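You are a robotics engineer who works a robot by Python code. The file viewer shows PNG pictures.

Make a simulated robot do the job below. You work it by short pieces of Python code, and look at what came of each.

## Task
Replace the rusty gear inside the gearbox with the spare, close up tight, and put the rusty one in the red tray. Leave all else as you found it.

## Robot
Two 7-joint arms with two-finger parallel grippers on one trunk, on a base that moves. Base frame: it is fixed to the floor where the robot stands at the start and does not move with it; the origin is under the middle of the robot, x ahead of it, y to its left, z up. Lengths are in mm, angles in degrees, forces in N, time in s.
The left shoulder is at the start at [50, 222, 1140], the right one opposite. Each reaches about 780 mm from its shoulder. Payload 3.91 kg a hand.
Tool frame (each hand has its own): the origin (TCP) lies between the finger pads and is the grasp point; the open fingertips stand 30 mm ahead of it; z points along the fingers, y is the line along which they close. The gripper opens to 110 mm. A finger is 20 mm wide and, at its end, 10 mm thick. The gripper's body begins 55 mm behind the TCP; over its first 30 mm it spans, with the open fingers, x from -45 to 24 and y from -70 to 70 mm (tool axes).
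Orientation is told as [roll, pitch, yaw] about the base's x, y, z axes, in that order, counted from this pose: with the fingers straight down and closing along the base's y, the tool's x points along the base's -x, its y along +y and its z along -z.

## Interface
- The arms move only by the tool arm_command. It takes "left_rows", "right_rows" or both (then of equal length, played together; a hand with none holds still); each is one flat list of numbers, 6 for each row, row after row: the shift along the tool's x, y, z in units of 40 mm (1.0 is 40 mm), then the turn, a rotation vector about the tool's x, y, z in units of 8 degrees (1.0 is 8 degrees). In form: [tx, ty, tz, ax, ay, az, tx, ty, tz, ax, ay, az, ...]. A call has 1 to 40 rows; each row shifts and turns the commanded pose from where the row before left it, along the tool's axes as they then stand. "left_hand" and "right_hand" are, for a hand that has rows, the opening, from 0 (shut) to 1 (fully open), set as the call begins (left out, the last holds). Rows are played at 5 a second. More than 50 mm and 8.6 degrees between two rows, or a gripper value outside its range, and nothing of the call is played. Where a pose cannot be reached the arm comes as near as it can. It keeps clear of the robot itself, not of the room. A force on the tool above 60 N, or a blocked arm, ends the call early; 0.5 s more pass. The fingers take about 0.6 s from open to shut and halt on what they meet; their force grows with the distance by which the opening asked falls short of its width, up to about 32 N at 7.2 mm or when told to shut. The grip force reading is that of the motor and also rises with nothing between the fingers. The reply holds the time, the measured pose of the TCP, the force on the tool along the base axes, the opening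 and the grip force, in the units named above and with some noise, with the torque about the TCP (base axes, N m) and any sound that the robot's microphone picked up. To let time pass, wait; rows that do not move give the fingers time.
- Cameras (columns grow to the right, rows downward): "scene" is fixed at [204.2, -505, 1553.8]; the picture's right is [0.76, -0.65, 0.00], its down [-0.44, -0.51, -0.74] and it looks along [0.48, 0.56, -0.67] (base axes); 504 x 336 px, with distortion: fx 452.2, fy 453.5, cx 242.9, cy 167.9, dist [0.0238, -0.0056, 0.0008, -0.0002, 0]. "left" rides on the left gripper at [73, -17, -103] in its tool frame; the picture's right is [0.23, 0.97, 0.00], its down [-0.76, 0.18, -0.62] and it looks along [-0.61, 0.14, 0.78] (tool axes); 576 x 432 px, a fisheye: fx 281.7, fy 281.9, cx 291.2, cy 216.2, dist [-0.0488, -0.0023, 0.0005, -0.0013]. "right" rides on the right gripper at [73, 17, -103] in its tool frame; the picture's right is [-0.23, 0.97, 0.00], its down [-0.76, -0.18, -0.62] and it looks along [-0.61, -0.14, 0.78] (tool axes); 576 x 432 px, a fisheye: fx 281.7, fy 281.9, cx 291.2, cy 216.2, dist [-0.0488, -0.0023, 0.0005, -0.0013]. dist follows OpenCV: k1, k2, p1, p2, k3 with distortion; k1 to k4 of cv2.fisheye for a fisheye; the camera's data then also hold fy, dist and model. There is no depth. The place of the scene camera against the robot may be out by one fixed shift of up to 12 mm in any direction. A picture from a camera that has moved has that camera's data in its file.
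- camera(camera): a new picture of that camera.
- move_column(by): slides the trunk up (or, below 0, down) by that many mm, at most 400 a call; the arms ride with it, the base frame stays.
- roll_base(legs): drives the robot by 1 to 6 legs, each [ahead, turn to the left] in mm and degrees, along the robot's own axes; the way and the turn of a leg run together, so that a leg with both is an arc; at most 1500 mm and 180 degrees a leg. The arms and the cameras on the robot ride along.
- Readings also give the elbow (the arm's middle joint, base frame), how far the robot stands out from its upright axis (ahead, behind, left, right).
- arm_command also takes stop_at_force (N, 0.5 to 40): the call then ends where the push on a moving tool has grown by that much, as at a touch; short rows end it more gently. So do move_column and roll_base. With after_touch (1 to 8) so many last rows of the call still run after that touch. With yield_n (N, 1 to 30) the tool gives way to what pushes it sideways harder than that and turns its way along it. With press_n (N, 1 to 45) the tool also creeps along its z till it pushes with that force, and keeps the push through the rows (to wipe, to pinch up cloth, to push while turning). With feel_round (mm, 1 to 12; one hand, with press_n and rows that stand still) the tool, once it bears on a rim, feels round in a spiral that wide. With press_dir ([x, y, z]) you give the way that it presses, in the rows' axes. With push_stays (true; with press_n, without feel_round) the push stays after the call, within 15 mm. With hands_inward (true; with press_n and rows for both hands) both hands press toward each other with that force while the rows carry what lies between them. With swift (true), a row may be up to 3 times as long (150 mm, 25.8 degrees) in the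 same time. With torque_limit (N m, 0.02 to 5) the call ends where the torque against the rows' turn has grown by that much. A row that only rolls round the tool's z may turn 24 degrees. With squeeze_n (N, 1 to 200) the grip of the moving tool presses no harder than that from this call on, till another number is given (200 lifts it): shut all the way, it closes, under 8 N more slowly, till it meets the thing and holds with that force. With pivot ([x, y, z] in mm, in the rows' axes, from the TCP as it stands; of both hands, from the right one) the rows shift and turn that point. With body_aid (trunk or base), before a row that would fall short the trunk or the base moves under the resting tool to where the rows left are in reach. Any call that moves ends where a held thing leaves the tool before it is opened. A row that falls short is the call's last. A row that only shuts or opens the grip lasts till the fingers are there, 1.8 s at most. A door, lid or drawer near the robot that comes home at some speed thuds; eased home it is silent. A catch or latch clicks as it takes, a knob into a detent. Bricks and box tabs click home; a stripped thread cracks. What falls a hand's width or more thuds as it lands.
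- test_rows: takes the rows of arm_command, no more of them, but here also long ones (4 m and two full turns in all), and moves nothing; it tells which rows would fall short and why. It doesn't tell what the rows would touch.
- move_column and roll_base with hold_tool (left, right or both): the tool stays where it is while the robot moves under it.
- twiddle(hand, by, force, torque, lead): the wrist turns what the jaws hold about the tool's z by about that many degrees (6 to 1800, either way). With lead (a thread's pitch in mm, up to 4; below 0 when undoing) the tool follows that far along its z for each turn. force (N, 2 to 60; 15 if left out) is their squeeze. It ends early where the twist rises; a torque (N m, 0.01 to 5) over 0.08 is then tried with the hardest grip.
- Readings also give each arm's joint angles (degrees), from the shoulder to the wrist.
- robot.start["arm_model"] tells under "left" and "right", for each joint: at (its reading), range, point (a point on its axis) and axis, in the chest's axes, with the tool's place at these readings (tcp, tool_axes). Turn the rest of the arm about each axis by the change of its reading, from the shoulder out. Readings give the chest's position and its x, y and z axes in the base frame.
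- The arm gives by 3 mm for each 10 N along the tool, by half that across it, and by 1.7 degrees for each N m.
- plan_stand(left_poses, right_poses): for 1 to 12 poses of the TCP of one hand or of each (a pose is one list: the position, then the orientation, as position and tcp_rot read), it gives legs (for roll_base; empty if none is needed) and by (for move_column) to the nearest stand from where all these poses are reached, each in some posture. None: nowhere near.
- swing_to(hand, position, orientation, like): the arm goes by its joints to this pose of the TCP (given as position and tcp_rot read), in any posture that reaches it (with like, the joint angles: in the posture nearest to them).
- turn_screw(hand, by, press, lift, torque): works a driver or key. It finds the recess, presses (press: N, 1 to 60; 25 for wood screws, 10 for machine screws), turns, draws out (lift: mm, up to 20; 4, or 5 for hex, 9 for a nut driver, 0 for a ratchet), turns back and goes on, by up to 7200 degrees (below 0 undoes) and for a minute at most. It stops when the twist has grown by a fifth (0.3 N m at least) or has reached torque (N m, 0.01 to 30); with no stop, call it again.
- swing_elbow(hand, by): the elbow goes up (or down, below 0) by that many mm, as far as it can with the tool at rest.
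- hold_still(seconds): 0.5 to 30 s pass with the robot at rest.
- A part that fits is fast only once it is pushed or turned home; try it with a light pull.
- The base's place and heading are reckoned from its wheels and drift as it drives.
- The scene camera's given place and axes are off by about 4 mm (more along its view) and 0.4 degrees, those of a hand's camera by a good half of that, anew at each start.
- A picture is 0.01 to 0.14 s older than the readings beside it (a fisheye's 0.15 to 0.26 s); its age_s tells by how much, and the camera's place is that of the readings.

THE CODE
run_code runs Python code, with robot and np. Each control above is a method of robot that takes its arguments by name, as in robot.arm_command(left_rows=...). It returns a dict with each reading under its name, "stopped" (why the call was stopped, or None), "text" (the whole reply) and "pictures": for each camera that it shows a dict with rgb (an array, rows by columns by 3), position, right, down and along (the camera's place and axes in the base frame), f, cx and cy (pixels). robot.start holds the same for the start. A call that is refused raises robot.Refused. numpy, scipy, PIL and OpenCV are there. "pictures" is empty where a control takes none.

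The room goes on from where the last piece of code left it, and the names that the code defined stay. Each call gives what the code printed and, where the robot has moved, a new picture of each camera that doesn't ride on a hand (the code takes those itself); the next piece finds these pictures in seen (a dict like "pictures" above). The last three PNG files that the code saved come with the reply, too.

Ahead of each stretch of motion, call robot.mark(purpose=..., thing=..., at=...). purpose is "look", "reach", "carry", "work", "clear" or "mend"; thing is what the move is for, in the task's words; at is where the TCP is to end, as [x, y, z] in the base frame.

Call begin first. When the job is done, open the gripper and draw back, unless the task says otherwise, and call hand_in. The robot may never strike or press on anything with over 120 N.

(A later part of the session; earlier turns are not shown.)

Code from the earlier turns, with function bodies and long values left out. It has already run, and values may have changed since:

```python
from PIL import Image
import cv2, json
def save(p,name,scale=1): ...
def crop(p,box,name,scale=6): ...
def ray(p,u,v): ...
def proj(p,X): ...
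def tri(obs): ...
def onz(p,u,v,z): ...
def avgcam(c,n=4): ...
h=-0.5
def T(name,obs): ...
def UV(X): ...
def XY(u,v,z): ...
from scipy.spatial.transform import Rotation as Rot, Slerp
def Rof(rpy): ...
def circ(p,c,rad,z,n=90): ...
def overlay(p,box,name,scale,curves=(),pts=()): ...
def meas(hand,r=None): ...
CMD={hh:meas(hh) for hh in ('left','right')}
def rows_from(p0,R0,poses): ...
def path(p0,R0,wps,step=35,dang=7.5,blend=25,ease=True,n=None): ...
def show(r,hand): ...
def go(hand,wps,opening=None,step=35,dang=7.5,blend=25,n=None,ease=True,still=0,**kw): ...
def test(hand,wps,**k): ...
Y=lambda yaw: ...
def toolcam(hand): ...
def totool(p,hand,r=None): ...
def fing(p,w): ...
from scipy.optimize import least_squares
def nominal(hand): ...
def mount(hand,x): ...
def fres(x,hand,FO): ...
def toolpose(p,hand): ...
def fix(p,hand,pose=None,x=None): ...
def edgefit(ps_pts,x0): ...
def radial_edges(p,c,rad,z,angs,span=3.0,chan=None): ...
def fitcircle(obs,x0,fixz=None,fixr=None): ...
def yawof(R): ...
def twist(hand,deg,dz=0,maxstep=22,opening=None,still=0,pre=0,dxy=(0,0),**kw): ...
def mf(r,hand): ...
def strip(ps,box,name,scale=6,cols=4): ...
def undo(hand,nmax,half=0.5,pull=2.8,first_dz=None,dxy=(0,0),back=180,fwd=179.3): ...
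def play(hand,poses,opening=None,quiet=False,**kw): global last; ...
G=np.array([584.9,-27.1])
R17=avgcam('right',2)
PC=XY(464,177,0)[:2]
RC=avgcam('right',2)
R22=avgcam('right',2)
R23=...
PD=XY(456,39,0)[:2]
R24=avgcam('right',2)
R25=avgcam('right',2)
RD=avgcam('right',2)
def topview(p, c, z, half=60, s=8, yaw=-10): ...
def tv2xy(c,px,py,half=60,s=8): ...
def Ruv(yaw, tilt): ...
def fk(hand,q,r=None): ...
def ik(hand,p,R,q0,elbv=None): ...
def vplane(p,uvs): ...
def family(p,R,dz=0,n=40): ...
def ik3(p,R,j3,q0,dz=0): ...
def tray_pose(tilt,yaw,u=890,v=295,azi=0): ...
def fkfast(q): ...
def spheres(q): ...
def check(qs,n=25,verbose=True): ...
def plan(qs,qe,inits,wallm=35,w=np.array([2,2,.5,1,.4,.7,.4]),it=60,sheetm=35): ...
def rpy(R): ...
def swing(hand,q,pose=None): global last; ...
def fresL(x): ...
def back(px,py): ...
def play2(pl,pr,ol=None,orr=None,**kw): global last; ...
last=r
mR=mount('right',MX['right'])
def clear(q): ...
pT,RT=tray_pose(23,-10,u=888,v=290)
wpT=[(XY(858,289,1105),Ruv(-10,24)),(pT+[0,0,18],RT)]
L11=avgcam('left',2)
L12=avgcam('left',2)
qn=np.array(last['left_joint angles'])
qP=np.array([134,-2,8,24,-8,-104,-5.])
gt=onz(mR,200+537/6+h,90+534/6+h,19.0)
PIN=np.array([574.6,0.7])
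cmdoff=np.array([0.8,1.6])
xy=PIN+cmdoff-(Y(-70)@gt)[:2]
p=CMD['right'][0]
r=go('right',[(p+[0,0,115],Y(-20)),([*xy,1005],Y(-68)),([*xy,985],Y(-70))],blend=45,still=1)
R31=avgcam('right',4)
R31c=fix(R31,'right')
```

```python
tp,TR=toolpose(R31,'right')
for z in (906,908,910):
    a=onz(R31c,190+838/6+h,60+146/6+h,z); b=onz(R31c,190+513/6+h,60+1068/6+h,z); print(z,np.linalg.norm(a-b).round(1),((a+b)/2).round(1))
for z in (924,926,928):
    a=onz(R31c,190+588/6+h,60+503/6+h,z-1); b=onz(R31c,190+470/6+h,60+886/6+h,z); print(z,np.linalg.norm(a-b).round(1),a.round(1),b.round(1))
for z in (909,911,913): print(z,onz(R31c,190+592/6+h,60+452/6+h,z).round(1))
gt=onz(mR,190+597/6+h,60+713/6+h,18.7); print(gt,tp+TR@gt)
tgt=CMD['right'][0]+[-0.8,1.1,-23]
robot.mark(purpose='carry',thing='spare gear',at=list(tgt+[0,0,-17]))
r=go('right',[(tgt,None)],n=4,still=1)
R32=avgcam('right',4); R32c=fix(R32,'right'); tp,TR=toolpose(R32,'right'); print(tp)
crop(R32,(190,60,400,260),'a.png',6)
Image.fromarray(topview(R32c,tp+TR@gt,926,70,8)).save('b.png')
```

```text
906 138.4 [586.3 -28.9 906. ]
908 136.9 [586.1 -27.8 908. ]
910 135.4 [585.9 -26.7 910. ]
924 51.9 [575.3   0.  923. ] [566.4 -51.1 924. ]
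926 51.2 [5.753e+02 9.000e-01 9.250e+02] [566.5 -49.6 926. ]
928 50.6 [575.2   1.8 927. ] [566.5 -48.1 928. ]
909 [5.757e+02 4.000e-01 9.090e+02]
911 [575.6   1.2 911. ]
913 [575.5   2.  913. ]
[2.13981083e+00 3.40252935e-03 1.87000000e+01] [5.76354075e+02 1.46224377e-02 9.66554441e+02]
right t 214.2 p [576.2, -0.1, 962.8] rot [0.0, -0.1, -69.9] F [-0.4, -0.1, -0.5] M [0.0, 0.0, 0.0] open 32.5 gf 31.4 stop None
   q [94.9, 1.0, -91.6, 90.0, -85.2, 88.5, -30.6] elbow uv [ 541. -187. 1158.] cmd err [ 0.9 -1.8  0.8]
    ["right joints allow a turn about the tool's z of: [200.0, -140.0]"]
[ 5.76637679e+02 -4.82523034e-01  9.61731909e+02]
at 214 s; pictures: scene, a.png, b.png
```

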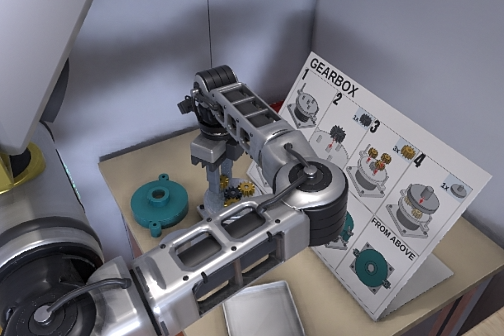

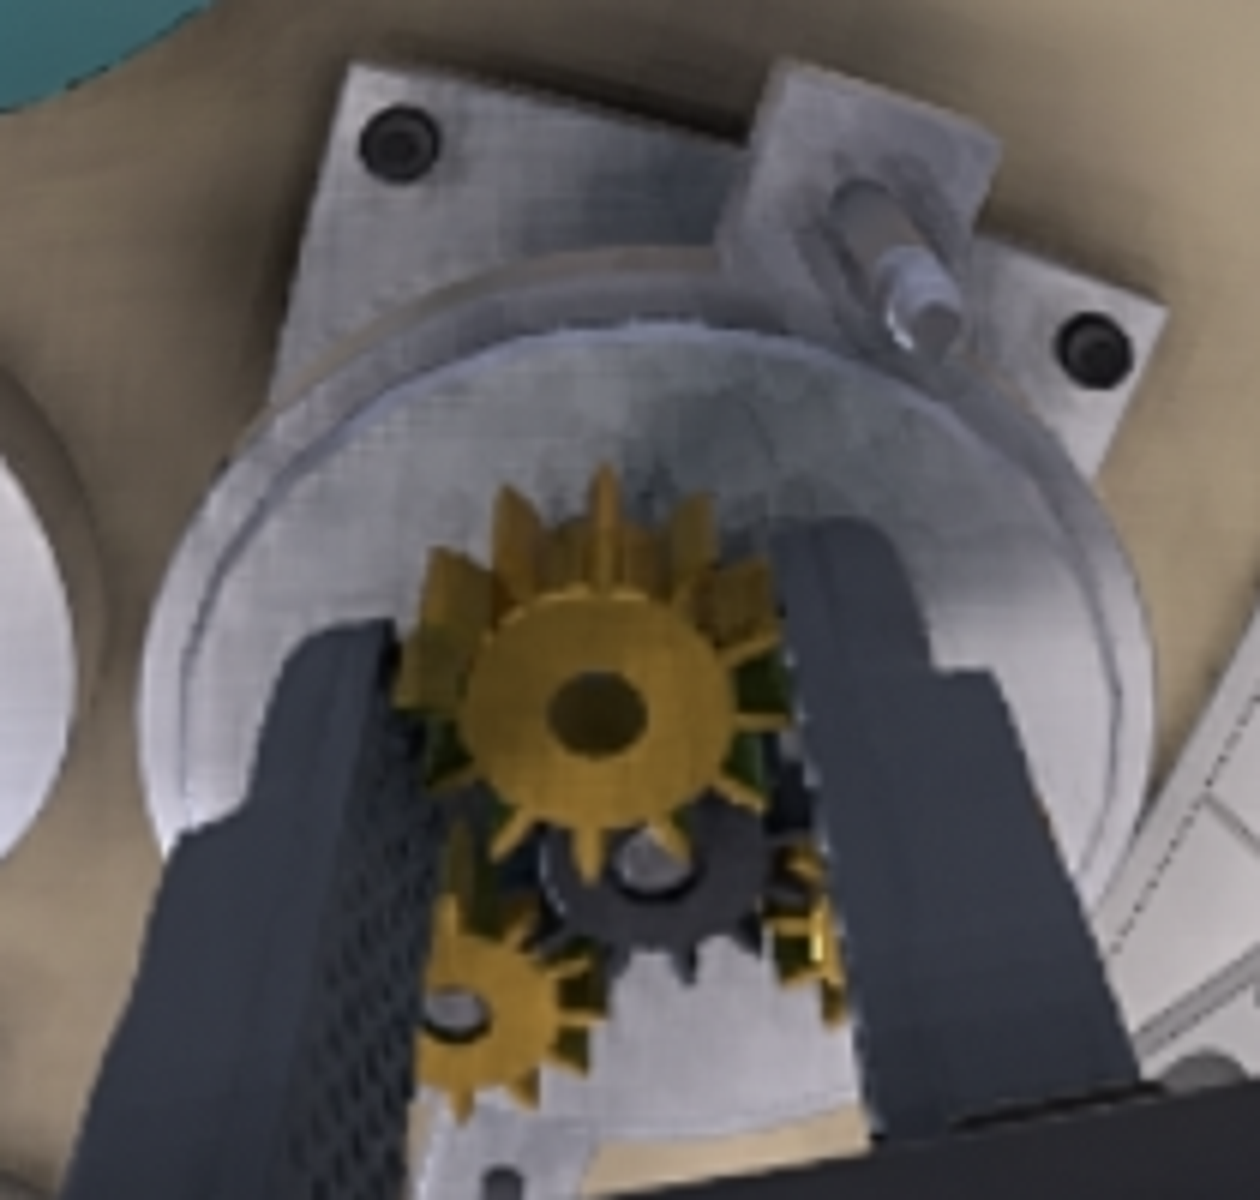

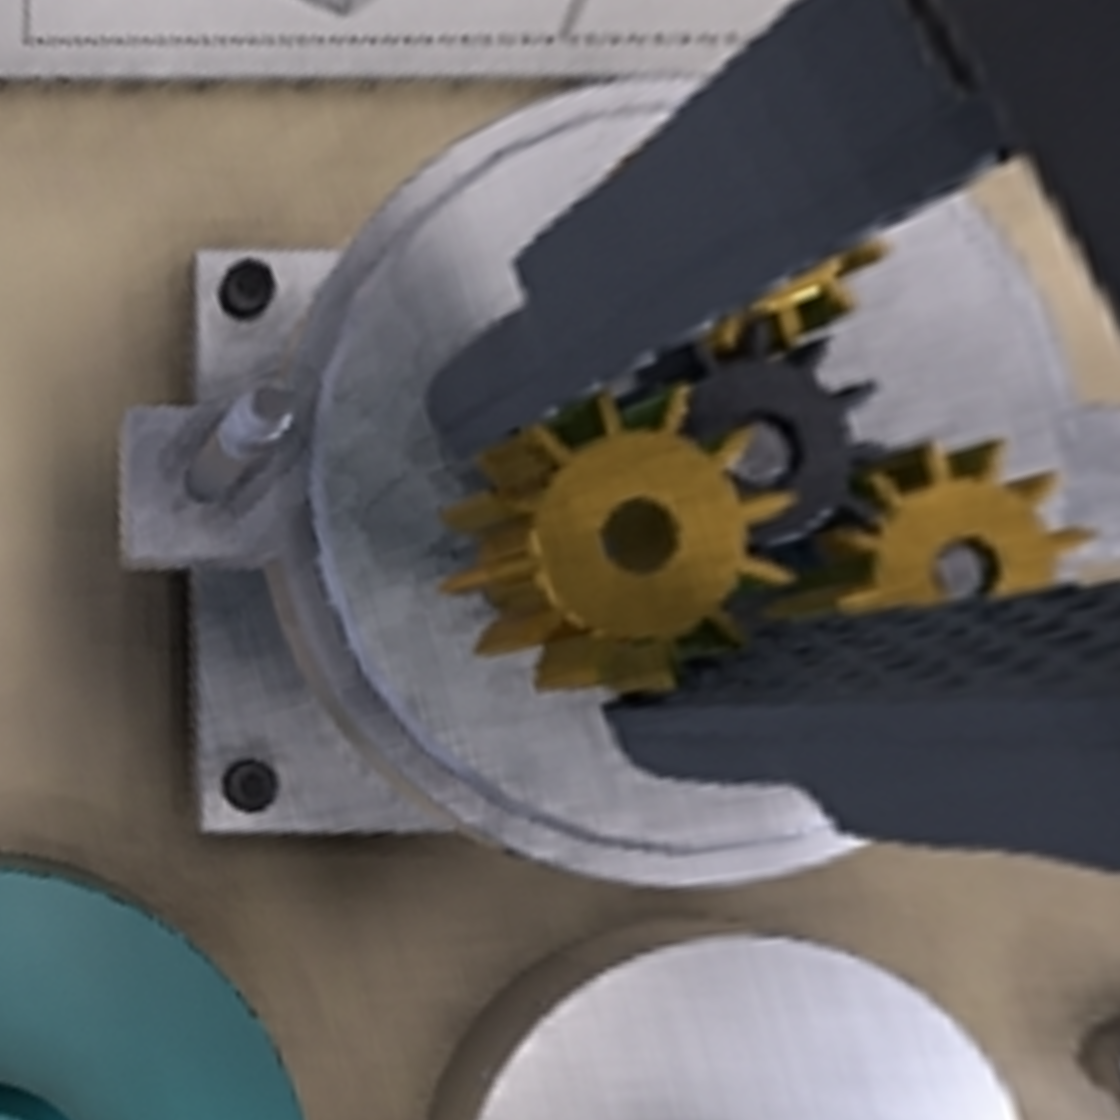

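```python
p=CMD['right'][0]+[-0.9,0.55,0]
robot.mark(purpose='work',thing='spare gear',at=list(p+[0,0,-18]))
ps=[(p+[0,0,-0.5],Y(-70))]+[(p+[0,0,-0.5-2*k],Y(-70)) for k in range(1,13)]
r=play('right',ps,stop_at_force=8)
CMD['right']=(np.array([p[0],p[1],r['right_position'][2]]),Y(-70)) if r['stopped'] else CMD['right']
R33=avgcam('right',4); R33c=fix(R33,'right'); tp,TR=toolpose(R33,'right'); print(tp)
crop(R33,(190,60,400,260),'a.png',6)
```

```text
right t 217.2 p [575.6, -0.1, 946.4] rot [0.1, -0.1, -69.9] F [0.2, -0.8, 0.2] M [0.01, 0.02, 0.03] open 32.5 gf 31.3 stop stopped in row 13 (right hand): the force on the tool changed by as much as was asked; the commanded pose now lies on the row's line, as far along as the tool got
   q [93.3, 1.1, -93.1, 90.6, -86.8, 87.0, -30.3] elbow uv [ 545. -187. 1149.] cmd err [ 0.9 -2.1 -0.1]
    ["right joints allow a turn about the tool's z of: [200.0, -140.0]", "stopped in row 13 (right hand): the force on the tool changed by as much as was asked; the commanded pose now lies on the row's line, as far along as the tool got"]
[576.1763656   -1.94617121 943.93760217]
at 217 s; pictures: scene, a.png
```

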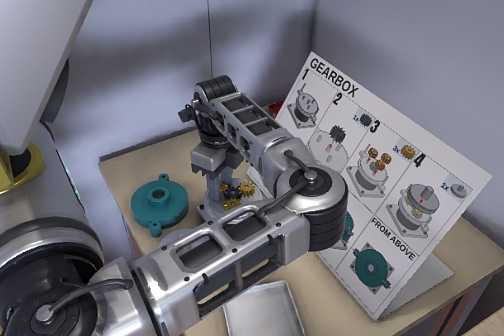

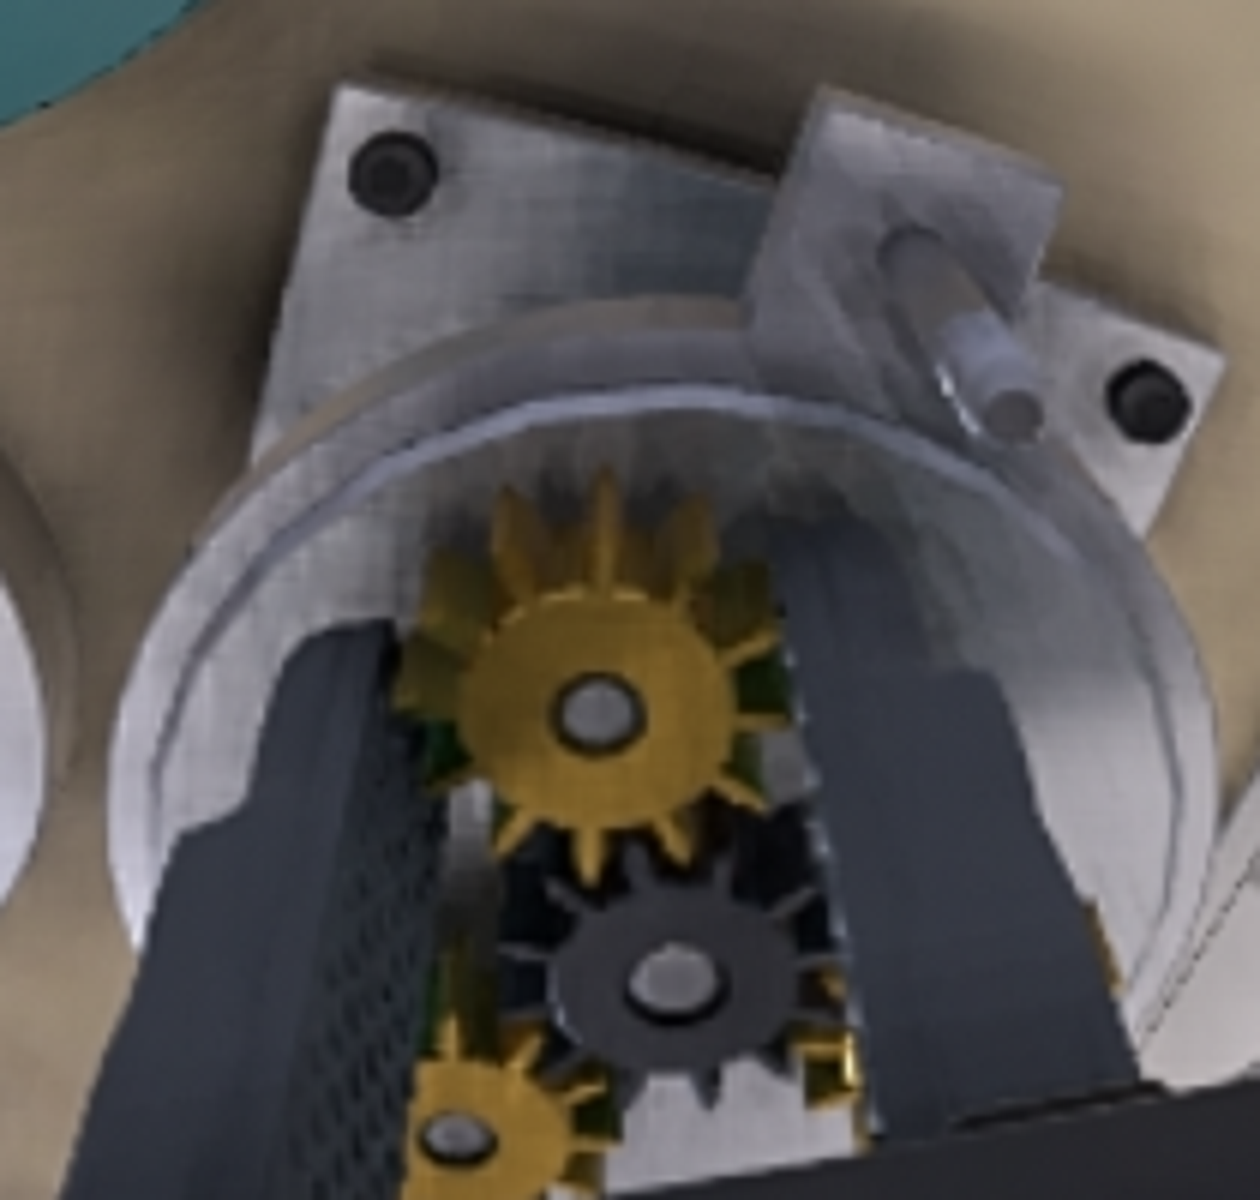

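```python
p=CMD['right'][0]
robot.mark(purpose='clear',thing='spare gear',at=list(p+[0,0,55]))
r=play('right',[CMD['right']],opening=45,quiet=True)
r=go('right',[(p+[0,0,52],None)],n=4,quiet=True)
R34=avgcam('right',3); R34c=fix(R34,'right'); Image.fromarray(topview(R34c,G,926,60,10)).save('b.png')
robot.mark(purpose='reach',thing='output disc of the gearbox',at=[*PD,940])
r=go('right',[([*PD,1002],Y(-16)),([*PD,940],Y(-10))],blend=30,still=1)
R35=avgcam('right',3); R35c=fix(R35,'right'); tp,TR=toolpose(R35,'right'); print(tp)
def disc_in_tool(p,ztop,c0=(0,0),angs=range(0,360,5),rad=52.7,span=4):
    q=dict(mR,rgb=p['rgb']); uv=radial_edges(q,c0,rad,ztop,angs,span=span)
    x,e=fitcircle([(q,uv)],[*c0,ztop,rad],fixz=ztop); return x,e,uv
for nm,P_,z in (('on',R22,38),('rel',RD,38),('now',R35,38+tp[2]-903.5)):
    x,e,uv=disc_in_tool(P_,z,angs=list(range(-95,-50,4))+list(range(50,95,4))+list(range(170,190,4))); print(nm,x.round(2),round(e,2))
overlay(R35,(170,50,420,260),'a.png',5,[circ(mR,x[:2],x[3],x[2])],uv)
```

```text
right t 221.5 p [456.1, -43.1, 937.1] rot [-0.1, 0.0, -10.0] F [-0.1, -0.4, 0.3] M [-0.01, 0.0, -0.02] open 45.3 gf 0.0 stop None
   q [90.5, 10.7, -91.4, 121.9, -90.3, 88.7, -68.3] elbow uv [ 544. -237. 1135.] cmd err [ 0.3 -2.3 -2.9]
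    ["right joints allow a turn about the tool's z of: [240.0, -100.0]"]
[456.0775115  -44.20451562 938.83111673]
on [ -1.58  -0.25 -26.98  53.04] 0.31
rel [-1.15 -0.52 38.   53.09] 0.13
now [ 0.8   0.43 73.33 52.59] 0.07
at 222 s; pictures: scene, b.png, a.png
```

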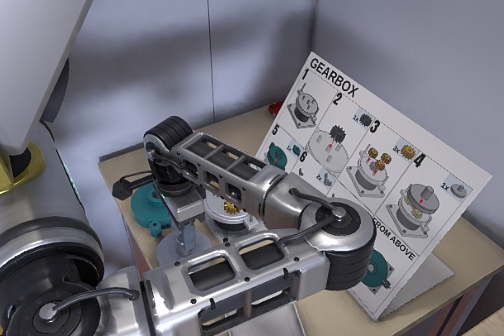

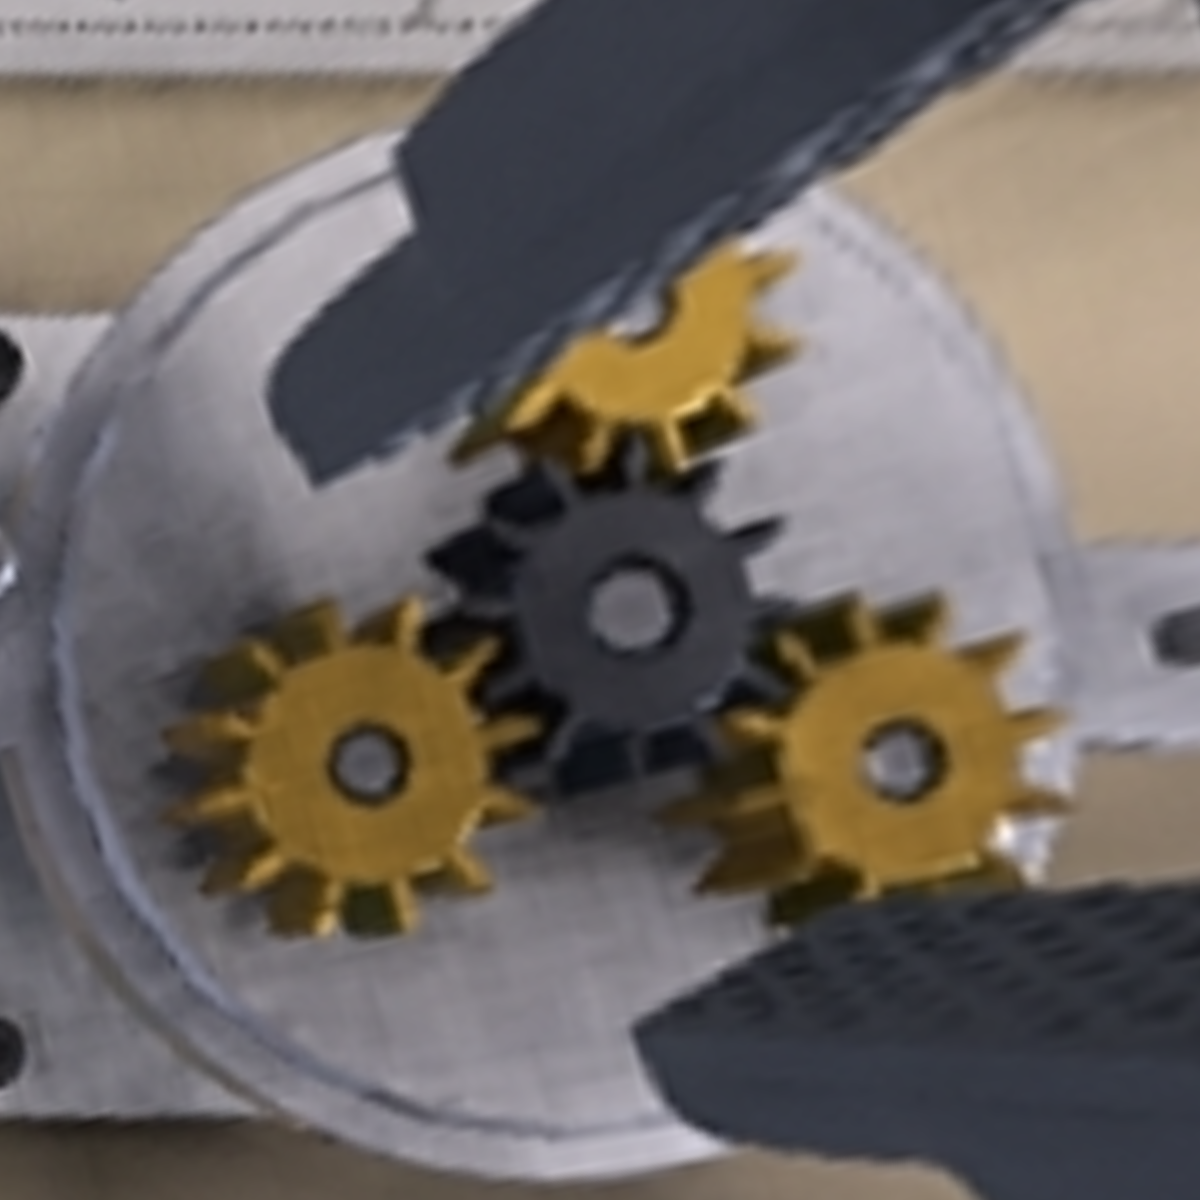

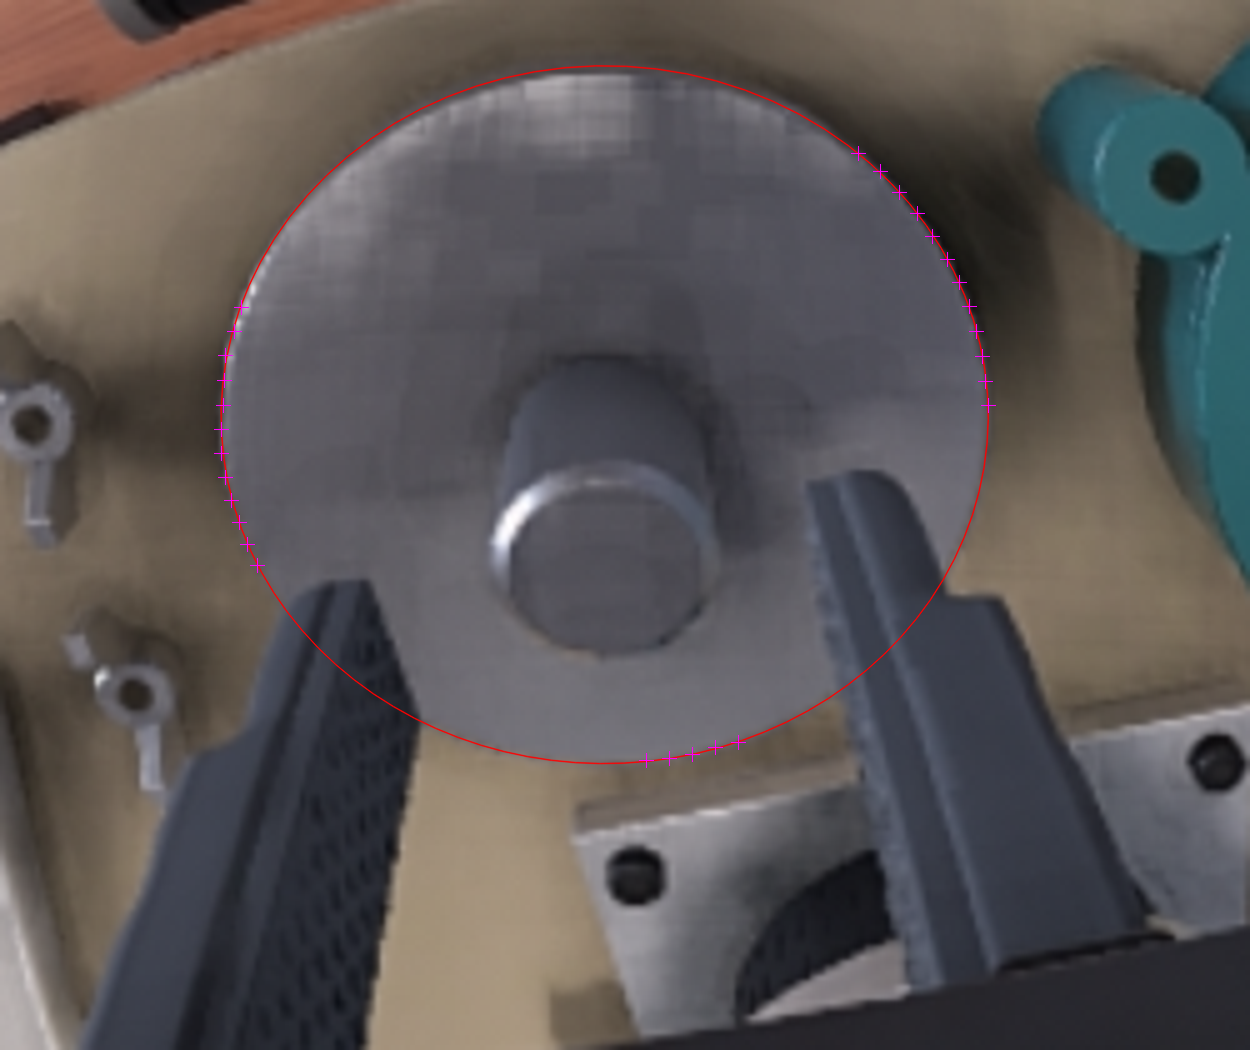

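```python
tgt=CMD['right'][0]+Y(-10)@np.array([1.3,0.9,36.0])
r=go('right',[(tgt+[0,0,15],None),(tgt,None)],opening=38,step=14,blend=5)
r=play('right',[CMD['right']]*2,opening=0)
R36=avgcam('right',3)
x,e,uv=disc_in_tool(R36,38,angs=list(range(-95,-50,4))+list(range(50,95,4))+list(range(170,190,4))); print(x.round(2),e)
for nm,P_ in (('R24',R24),('R25',R25)):
    print(nm,disc_in_tool(P_,38,angs=list(range(-95,-50,4))+list(range(50,95,4))+list(range(170,190,4)))[0].round(2))
if 24<r['right_opening']<28:
    GD=np.array([585.4,-25.4])
    robot.mark(purpose='carry',thing='output disc of the gearbox',at=[*GD,967])
    p=CMD['right'][0]
    r=go('right',[(p+[0,0,113],None),([*GD,p[2]+113],None),([*GD,p[2]+94],None)],blend=14,step=30,still=1)
    R37=avgcam('right',4)
    crop(R37,(130,30,450,280),'a.png',4); crop(R23,(130,30,450,280),'b.png',4)
```

```text
right t 222.9 p [455.2, -41.8, 902.4] rot [-0.1, 0.1, -10.0] F [0.2, 0.0, -0.6] M [0.0, 0.03, -0.01] open 38.5 gf 0.1 stop None
   q [87.0, 10.2, -96.1, 121.1, -96.0, 86.0, -68.2] elbow uv [ 541. -235. 1116.] cmd err [ 0.5 -2.1 -1.6]
    ["right joints allow a turn about the tool's z of: [240.0, -100.0]"]
right t 223.7 p [455.1, -41.9, 902.3] rot [-0.1, 0.1, -10.0] F [0.2, -0.1, -0.3] M [0.01, 0.0, -0.02] open 25.4 gf 32.2 stop None
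   q [87.0, 10.2, -96.1, 121.1, -96.0, 86.0, -68.2] elbow uv [ 541. -235. 1116.] cmd err [ 0.4 -2.2 -1.7]
    ['left_mean force: [0.09, 0.14, 0.07]', 'right_mean force: [0.06, -0.59, 0.12]', "right joints allow a turn about the tool's z of: [240.0, -100.0]"]
[-1.8  -0.31 38.03 53.65] 0.10492452379575923
R24 [-1.41 -0.29 39.01 53.17]
R25 [-1.17 -0.26 38.   53.08]
right t 226.3 p [585.5, -27.2, 996.0] rot [-0.1, 0.1, -10.0] F [-0.1, 0.0, -6.4] M [0.0, 0.03, -0.02] open 25.4 gf 32.3 stop None
   q [94.6, 5.2, -85.3, 91.1, -85.3, 95.1, -93.2] elbow uv [ 544. -209. 1154.] cmd err [ 0.1 -1.8 -2. ]
    ["right joints allow a turn about the tool's z of: [270.0, -70.0]"]
at 226 s; pictures: scene, a.png, b.png
```

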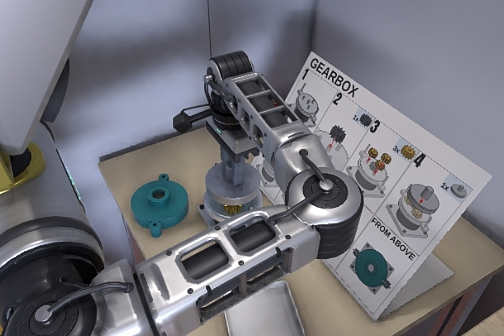

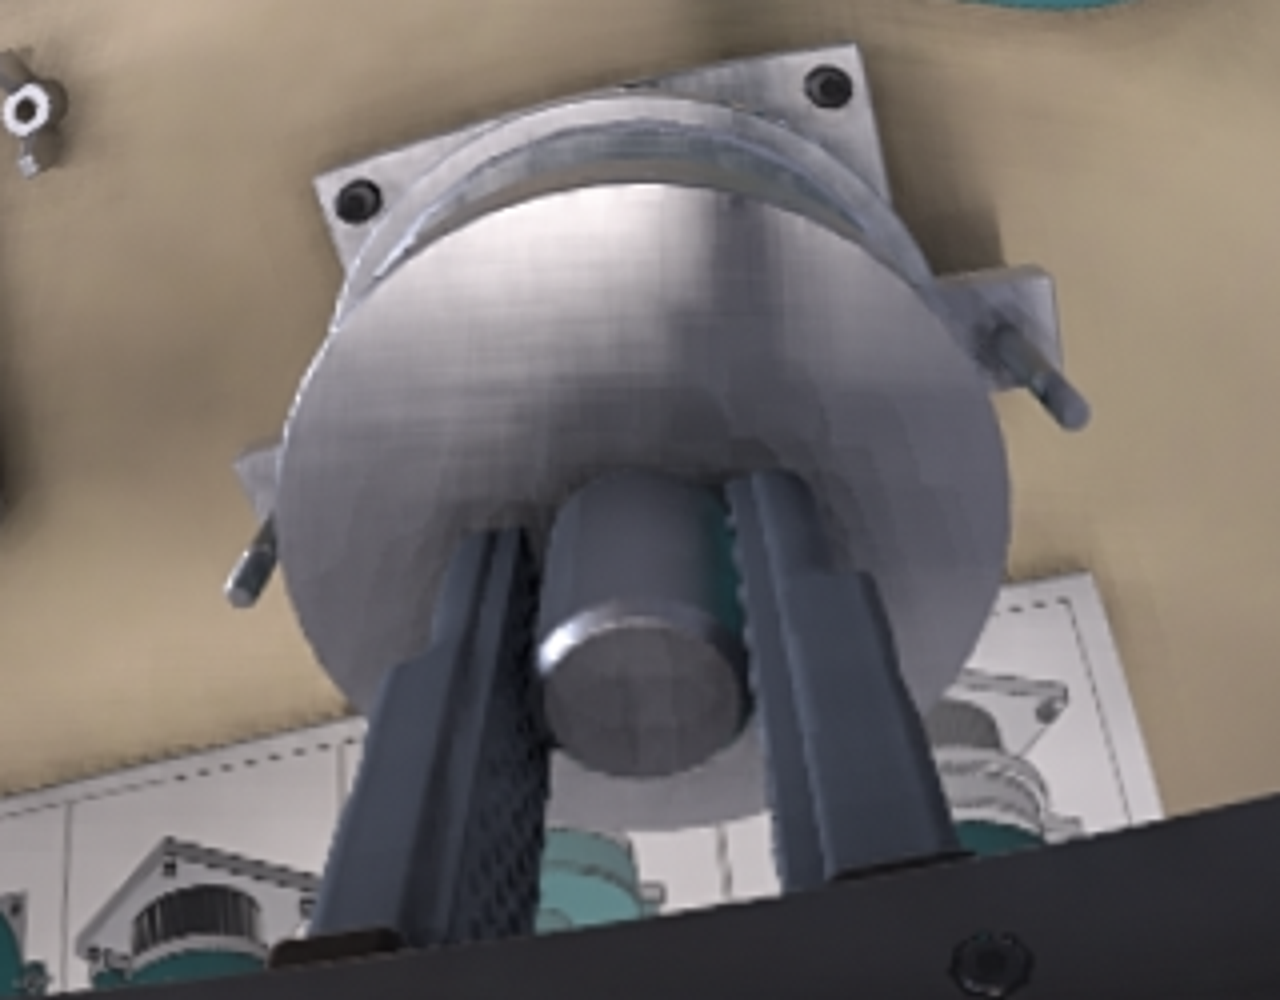

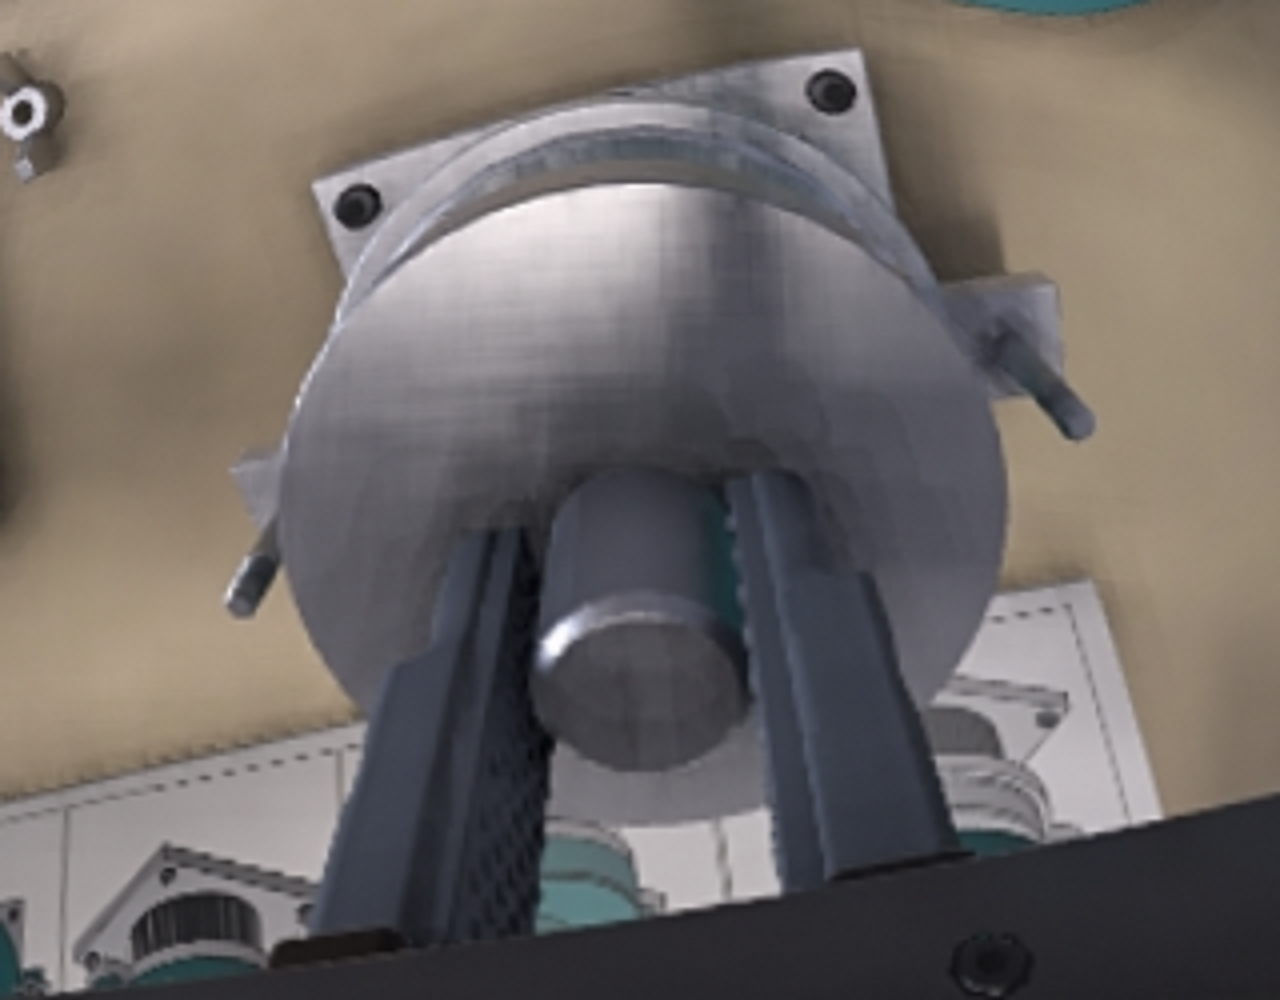

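```python
def gray(p): return cv2.cvtColor(p['rgb'],cv2.COLOR_RGB2GRAY).astype(np.float32)
def match(ref,new,uv,w=7,srch=10,guess=None,up=6):
    g0,g1=gray(ref),gray(new); guess=uv if guess is None else guess
    def patch(g,c,r):
        a=np.arange(-r*up,r*up+1)/up; X,Y_=np.meshgrid(c[0]+a,c[1]+a); return cv2.remap(g,X.astype(np.float32),Y_.astype(np.float32),cv2.INTER_CUBIC)
    res=cv2.matchTemplate(patch(g1,guess,w+srch),patch(g0,uv,w),cv2.TM_CCOEFF_NORMED); _,mx,_,loc=cv2.minMaxLoc(res)
    return np.array(guess)+np.array(loc)/up-srch,mx
def relpose(ref,new,feats,d0=(0,0,0),yaw=True,w=7,srch=8):
    # feats: (u,v,z in ref tool frame); returns the motion (in tool axes) that takes the tool from 'new' to 'ref'
    P=np.array([onz(mR,u,v,z) for u,v,z in feats]); gs=proj(mR,P+np.array(d0))
    M=[match(ref,new,f[:2],w,srch,g) for f,g in zip(feats,gs)]; U=np.array([m[0] for m in M]); sc=np.array([m[1] for m in M])
    def f(x): return np.concatenate([(proj(mR,P@Rot.from_euler('z',x[3],degrees=True).as_matrix().T+x[:3])-U).ravel()*np.repeat(sc>.6,2),[x[3]*(.3 if yaw else 100)]])
    s=least_squares(f,[*d0,0],loss='soft_l1',f_scale=.4); print('scores',sc.round(2),'res',s.fun[:-1].round(1)); return s.x
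c4=lambda x,y:(130+x/4+h,30+y/4+h)
zt=998
F23=[(*c4(357,205),zt-860),(*c4(831,91),zt-860),(*c4(1075,420),zt-944),(*c4(243,598),zt-944),(*c4(1050,283),zt-908),(*c4(238,468),zt-908),(*c4(858,52),zt-856),(*c4(316,186),zt-856),(*c4(24,112),zt-860)]
d=relpose(R23,R37,F23); print(d.round(2))
ang=list(range(-95,-50,4))+list(range(50,95,4))+list(range(170,190,4))
def circ3(p,z,rad,angs,c0=(0,0),span=3,chan=None):
    q=dict(mR,rgb=p['rgb']); uv=radial_edges(q,c0,rad,z,angs,span=span,chan=chan)
    s=least_squares(lambda x:[np.linalg.norm(onz(q,u,v,x[2])[:2]-x[:2])-rad for u,v in uv],[*c0,z],loss='soft_l1',f_scale=.2); return s.x
a=circ3(R37,38,53.05,ang,(-1.2,-.3)); b=circ3(R23,38,53.05,ang,(-1.2,-.3)); print(a.round(2),b.round(2), circ3(R22,38,53.05,ang,(-1.2,-.3)).round(2))
print(relpose(R22,R23,[(*c4(321,237),967-860),(*c4(857,105),967-860),(*c4(1150,512),967-944),(*c4(185,707),967-944),(*c4(1110,338),967-908),(*c4(186,545),967-908)],d0=(0,0,31)).round(2))
```

```text
scores [0.99 0.98 0.98 0.99 0.97 0.83 0.99 0.98 0.99] res [-0.1  0.  -0.   0.   0.   0.   0.1  0.2 -0.1 -0.   0.1 -0.3  0.1  0.1
  0.  -0.1 -0.3  0. ]
[ 0.86 -0.07  1.89 -0.07]
[-1.46 -0.24 36.62] [-1.94 -0.37 37.99] [-2.06 -0.21 38.04]
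scores [0.89 0.84 0.51 0.93 0.48 0.75] res [ 0.   0.  -0.1 -0.   0.  -0.  -0.3  0.4 -0.  -0.   0.6 -0.7]
[ 7.00e-02 -1.00e-02  3.05e+01  2.00e-02]
at 226 s; pictures: none, as the robot has not moved
```

```python
p=CMD['right'][0]+Y(-10)@np.array([0.38,-0.2,0]); z0=last['right_position'][2]
robot.mark(purpose='work',thing='output disc of the gearbox',at=list(p+[0,0,-34]))
ps=[(p+[0,0,-d_],Y(-10)) for d_ in [4,9,14]+list(np.arange(16.5,42,2.5))]
r=play('right',ps,stop_at_force=14)
if r['stopped']: CMD['right']=(np.array([p[0],p[1],r['right_position'][2]]),Y(-10))
print('went down',z0-r['right_position'][2])
R38=avgcam('right',4); crop(R38,(130,30,450,280),'a.png',4)
F22=[(*c4(321,237),967-860),(*c4(857,105),967-860),(*c4(1150,512),967-944),(*c4(185,707),967-944),(*c4(1110,338),967-908),(*c4(186,545),967-908),(*c4(887,60),967-856),(*c4(275,214),967-856)]
print(relpose(R22,R38,F22,d0=(0,0,32.4-(z0-r['right_position'][2]))).round(2),circ3(R38,38,53.05,ang,(-1.2,-.3)).round(2))
```

```text
right t 229.7 p [584.7, -27.4, 963.8] rot [-0.1, 0.0, -10.0] F [-1.0, -0.4, -4.8] M [0.03, -0.02, 0.0] open 25.4 gf 32.2 stop stopped in row 14 (right hand): the force on the tool changed by as much as was asked; the commanded pose now lies on the row's line, as far along as the tool got
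   q [91.8, 5.5, -87.8, 91.9, -88.2, 92.4, -92.9] elbow uv [ 548. -208. 1141.] cmd err [-0.4 -1.9  0. ]
    ["right joints allow a turn about the tool's z of: [260.0, -70.0]", "stopped in row 14 (right hand): the force on the tool changed by as much as was asked; the commanded pose now lies on the row's line, as far along as the tool got"]
went down 32.200000000000045
scores [0.99 0.99 0.98 0.99 0.97 0.84 0.99 0.98] res [ 0.   0.1  0.1  0.2 -0.  -0.  -0.  -0.   0.  -0.1 -0.1 -0.1  0.  -0.
 -0.   0.1]
[ 1.23 -0.33 -1.54 -0.04] [-1.3  -0.39 36.45]
at 230 s; pictures: scene, a.png
```

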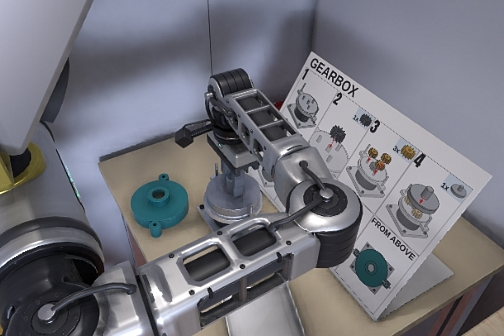

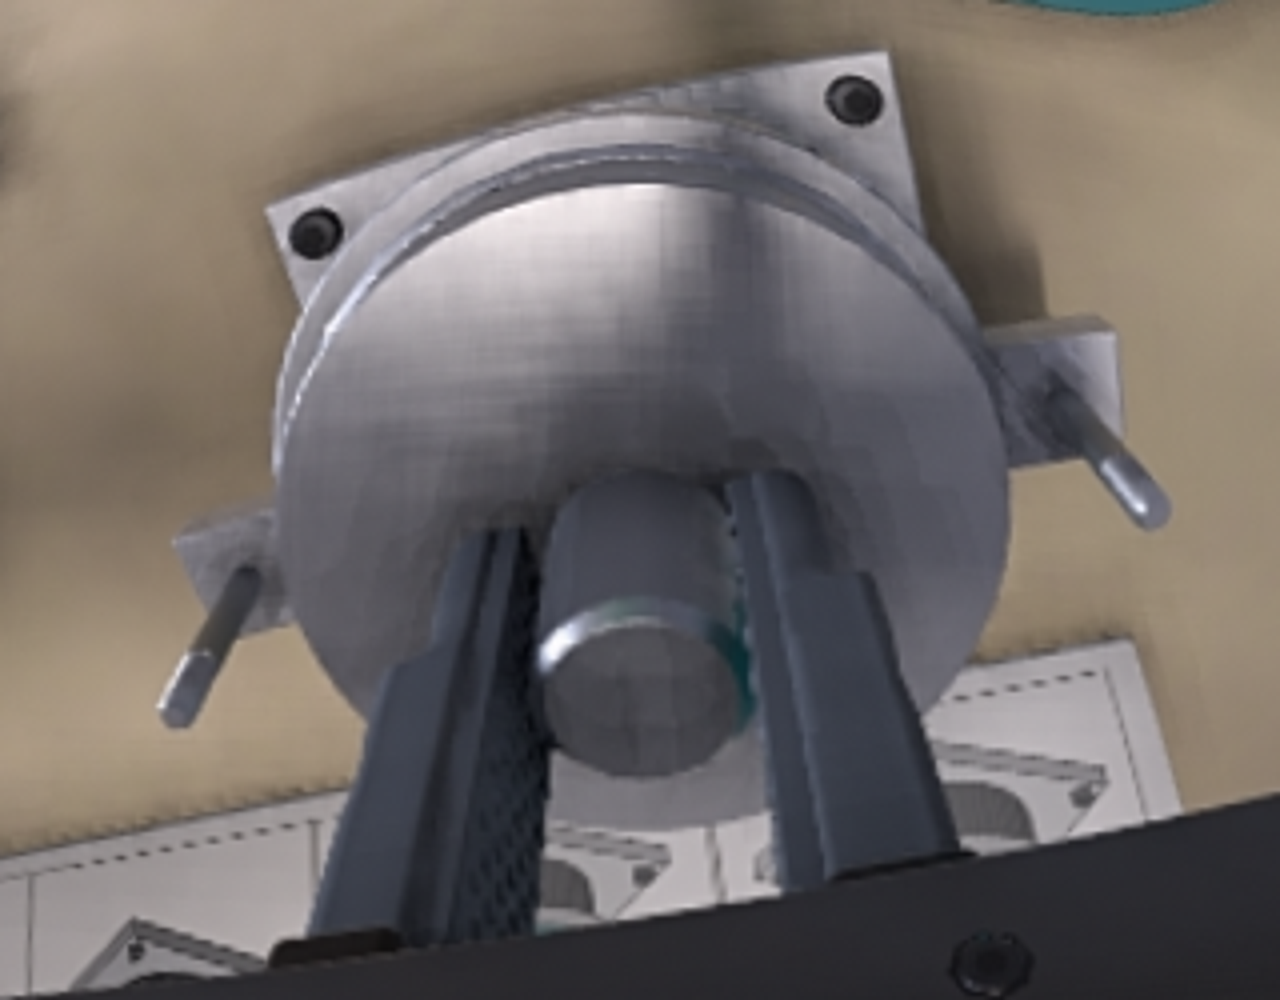

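```python
p,R=CMD['right']
r=play('right',[(p+Y(-10)@np.array([0.3,-0.1,1.5]),R)],quiet=True)
robot.mark(purpose='clear',thing='output disc of the gearbox',at=list(p+[0,0,45]))
r=play('right',[CMD['right']],opening=58)
R39=avgcam('right',3); print(relpose(R22,R39,F22,d0=(1,0,-1.5)).round(2),circ3(R39,37,53.05,ang[3:-8]+ang[-5:],(-1.2,-.3)).round(2))
robot.mark(purpose='reach',thing='cover of the gearbox',at=[*PC,935])
p=CMD['right'][0]
r=go('right',[(p+[0,0,52],None),([*PC,1012],Y(-37)),([*PC,935],Y(-40))],blend=18,still=1)
R40=avgcam('right',3)
chn=np.array([1,-.5,-.5]); angc=list(range(-70,75,4))+list(range(168,192,4))
angc=list(range(-68,-35,3))+list(range(40,72,3))+list(range(170,190,3))
for nm,P_,z in (('on',R17,33.5),('rel',RC,33.5),('now',R40,61)): print(nm,circ3(P_,z,58.7,angc,(-1,0),span=4,chan=chn).round(2))
crop(R40,(130,30,450,280),'a.png',4); crop(RC,(130,30,450,280),'b.png',4)
```

```text
right t 231.0 p [585.1, -27.4, 964.1] rot [-0.1, 0.0, -10.0] F [0.3, -0.8, 0.5] M [0.0, -0.03, -0.01] open 57.9 gf 0.0 stop None
   q [91.8, 5.5, -87.7, 91.8, -88.2, 92.4, -93.0] elbow uv [ 548. -208. 1141.] cmd err [ 0.4 -1.8  1.8]
    ['left_mean force: [0.09, -0.3, 0.44]', 'right_mean force: [-0.15, -0.09, -2.25]', "right joints allow a turn about the tool's z of: [260.0, -70.0]"]
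scores [0.99 0.99 0.97 0.98 0.97 0.83 0.99 0.98] res [ 0.   0.1  0.1  0.2 -0.  -0.  -0.1 -0.   0.2 -0.1 -0.  -0.2 -0.1  0.
  0.   0.1]
[ 1.19 -0.27 -1.17 -0.09] [-1.95 -0.09 37.55]
right t 233.6 p [487.4, 91.5, 935.4] rot [0.0, -0.1, -40.0] F [0.4, 0.6, -1.2] M [0.02, 0.01, -0.02] open 57.9 gf 0.1 stop None
   q [92.2, -15.0, -92.9, 91.8, -88.1, 86.4, -42.9] elbow uv [ 530. -106. 1144.] cmd err [-0.3 -2.2  0.4]
    ["right joints allow a turn about the tool's z of: [210.0, -120.0]"]
on [ 1.22 -0.17 32.9 ]
rel [ 1.43 -0.18 31.91]
now [ 0.54 -0.37 63.44]
at 234 s; pictures: scene, a.png, b.png
```

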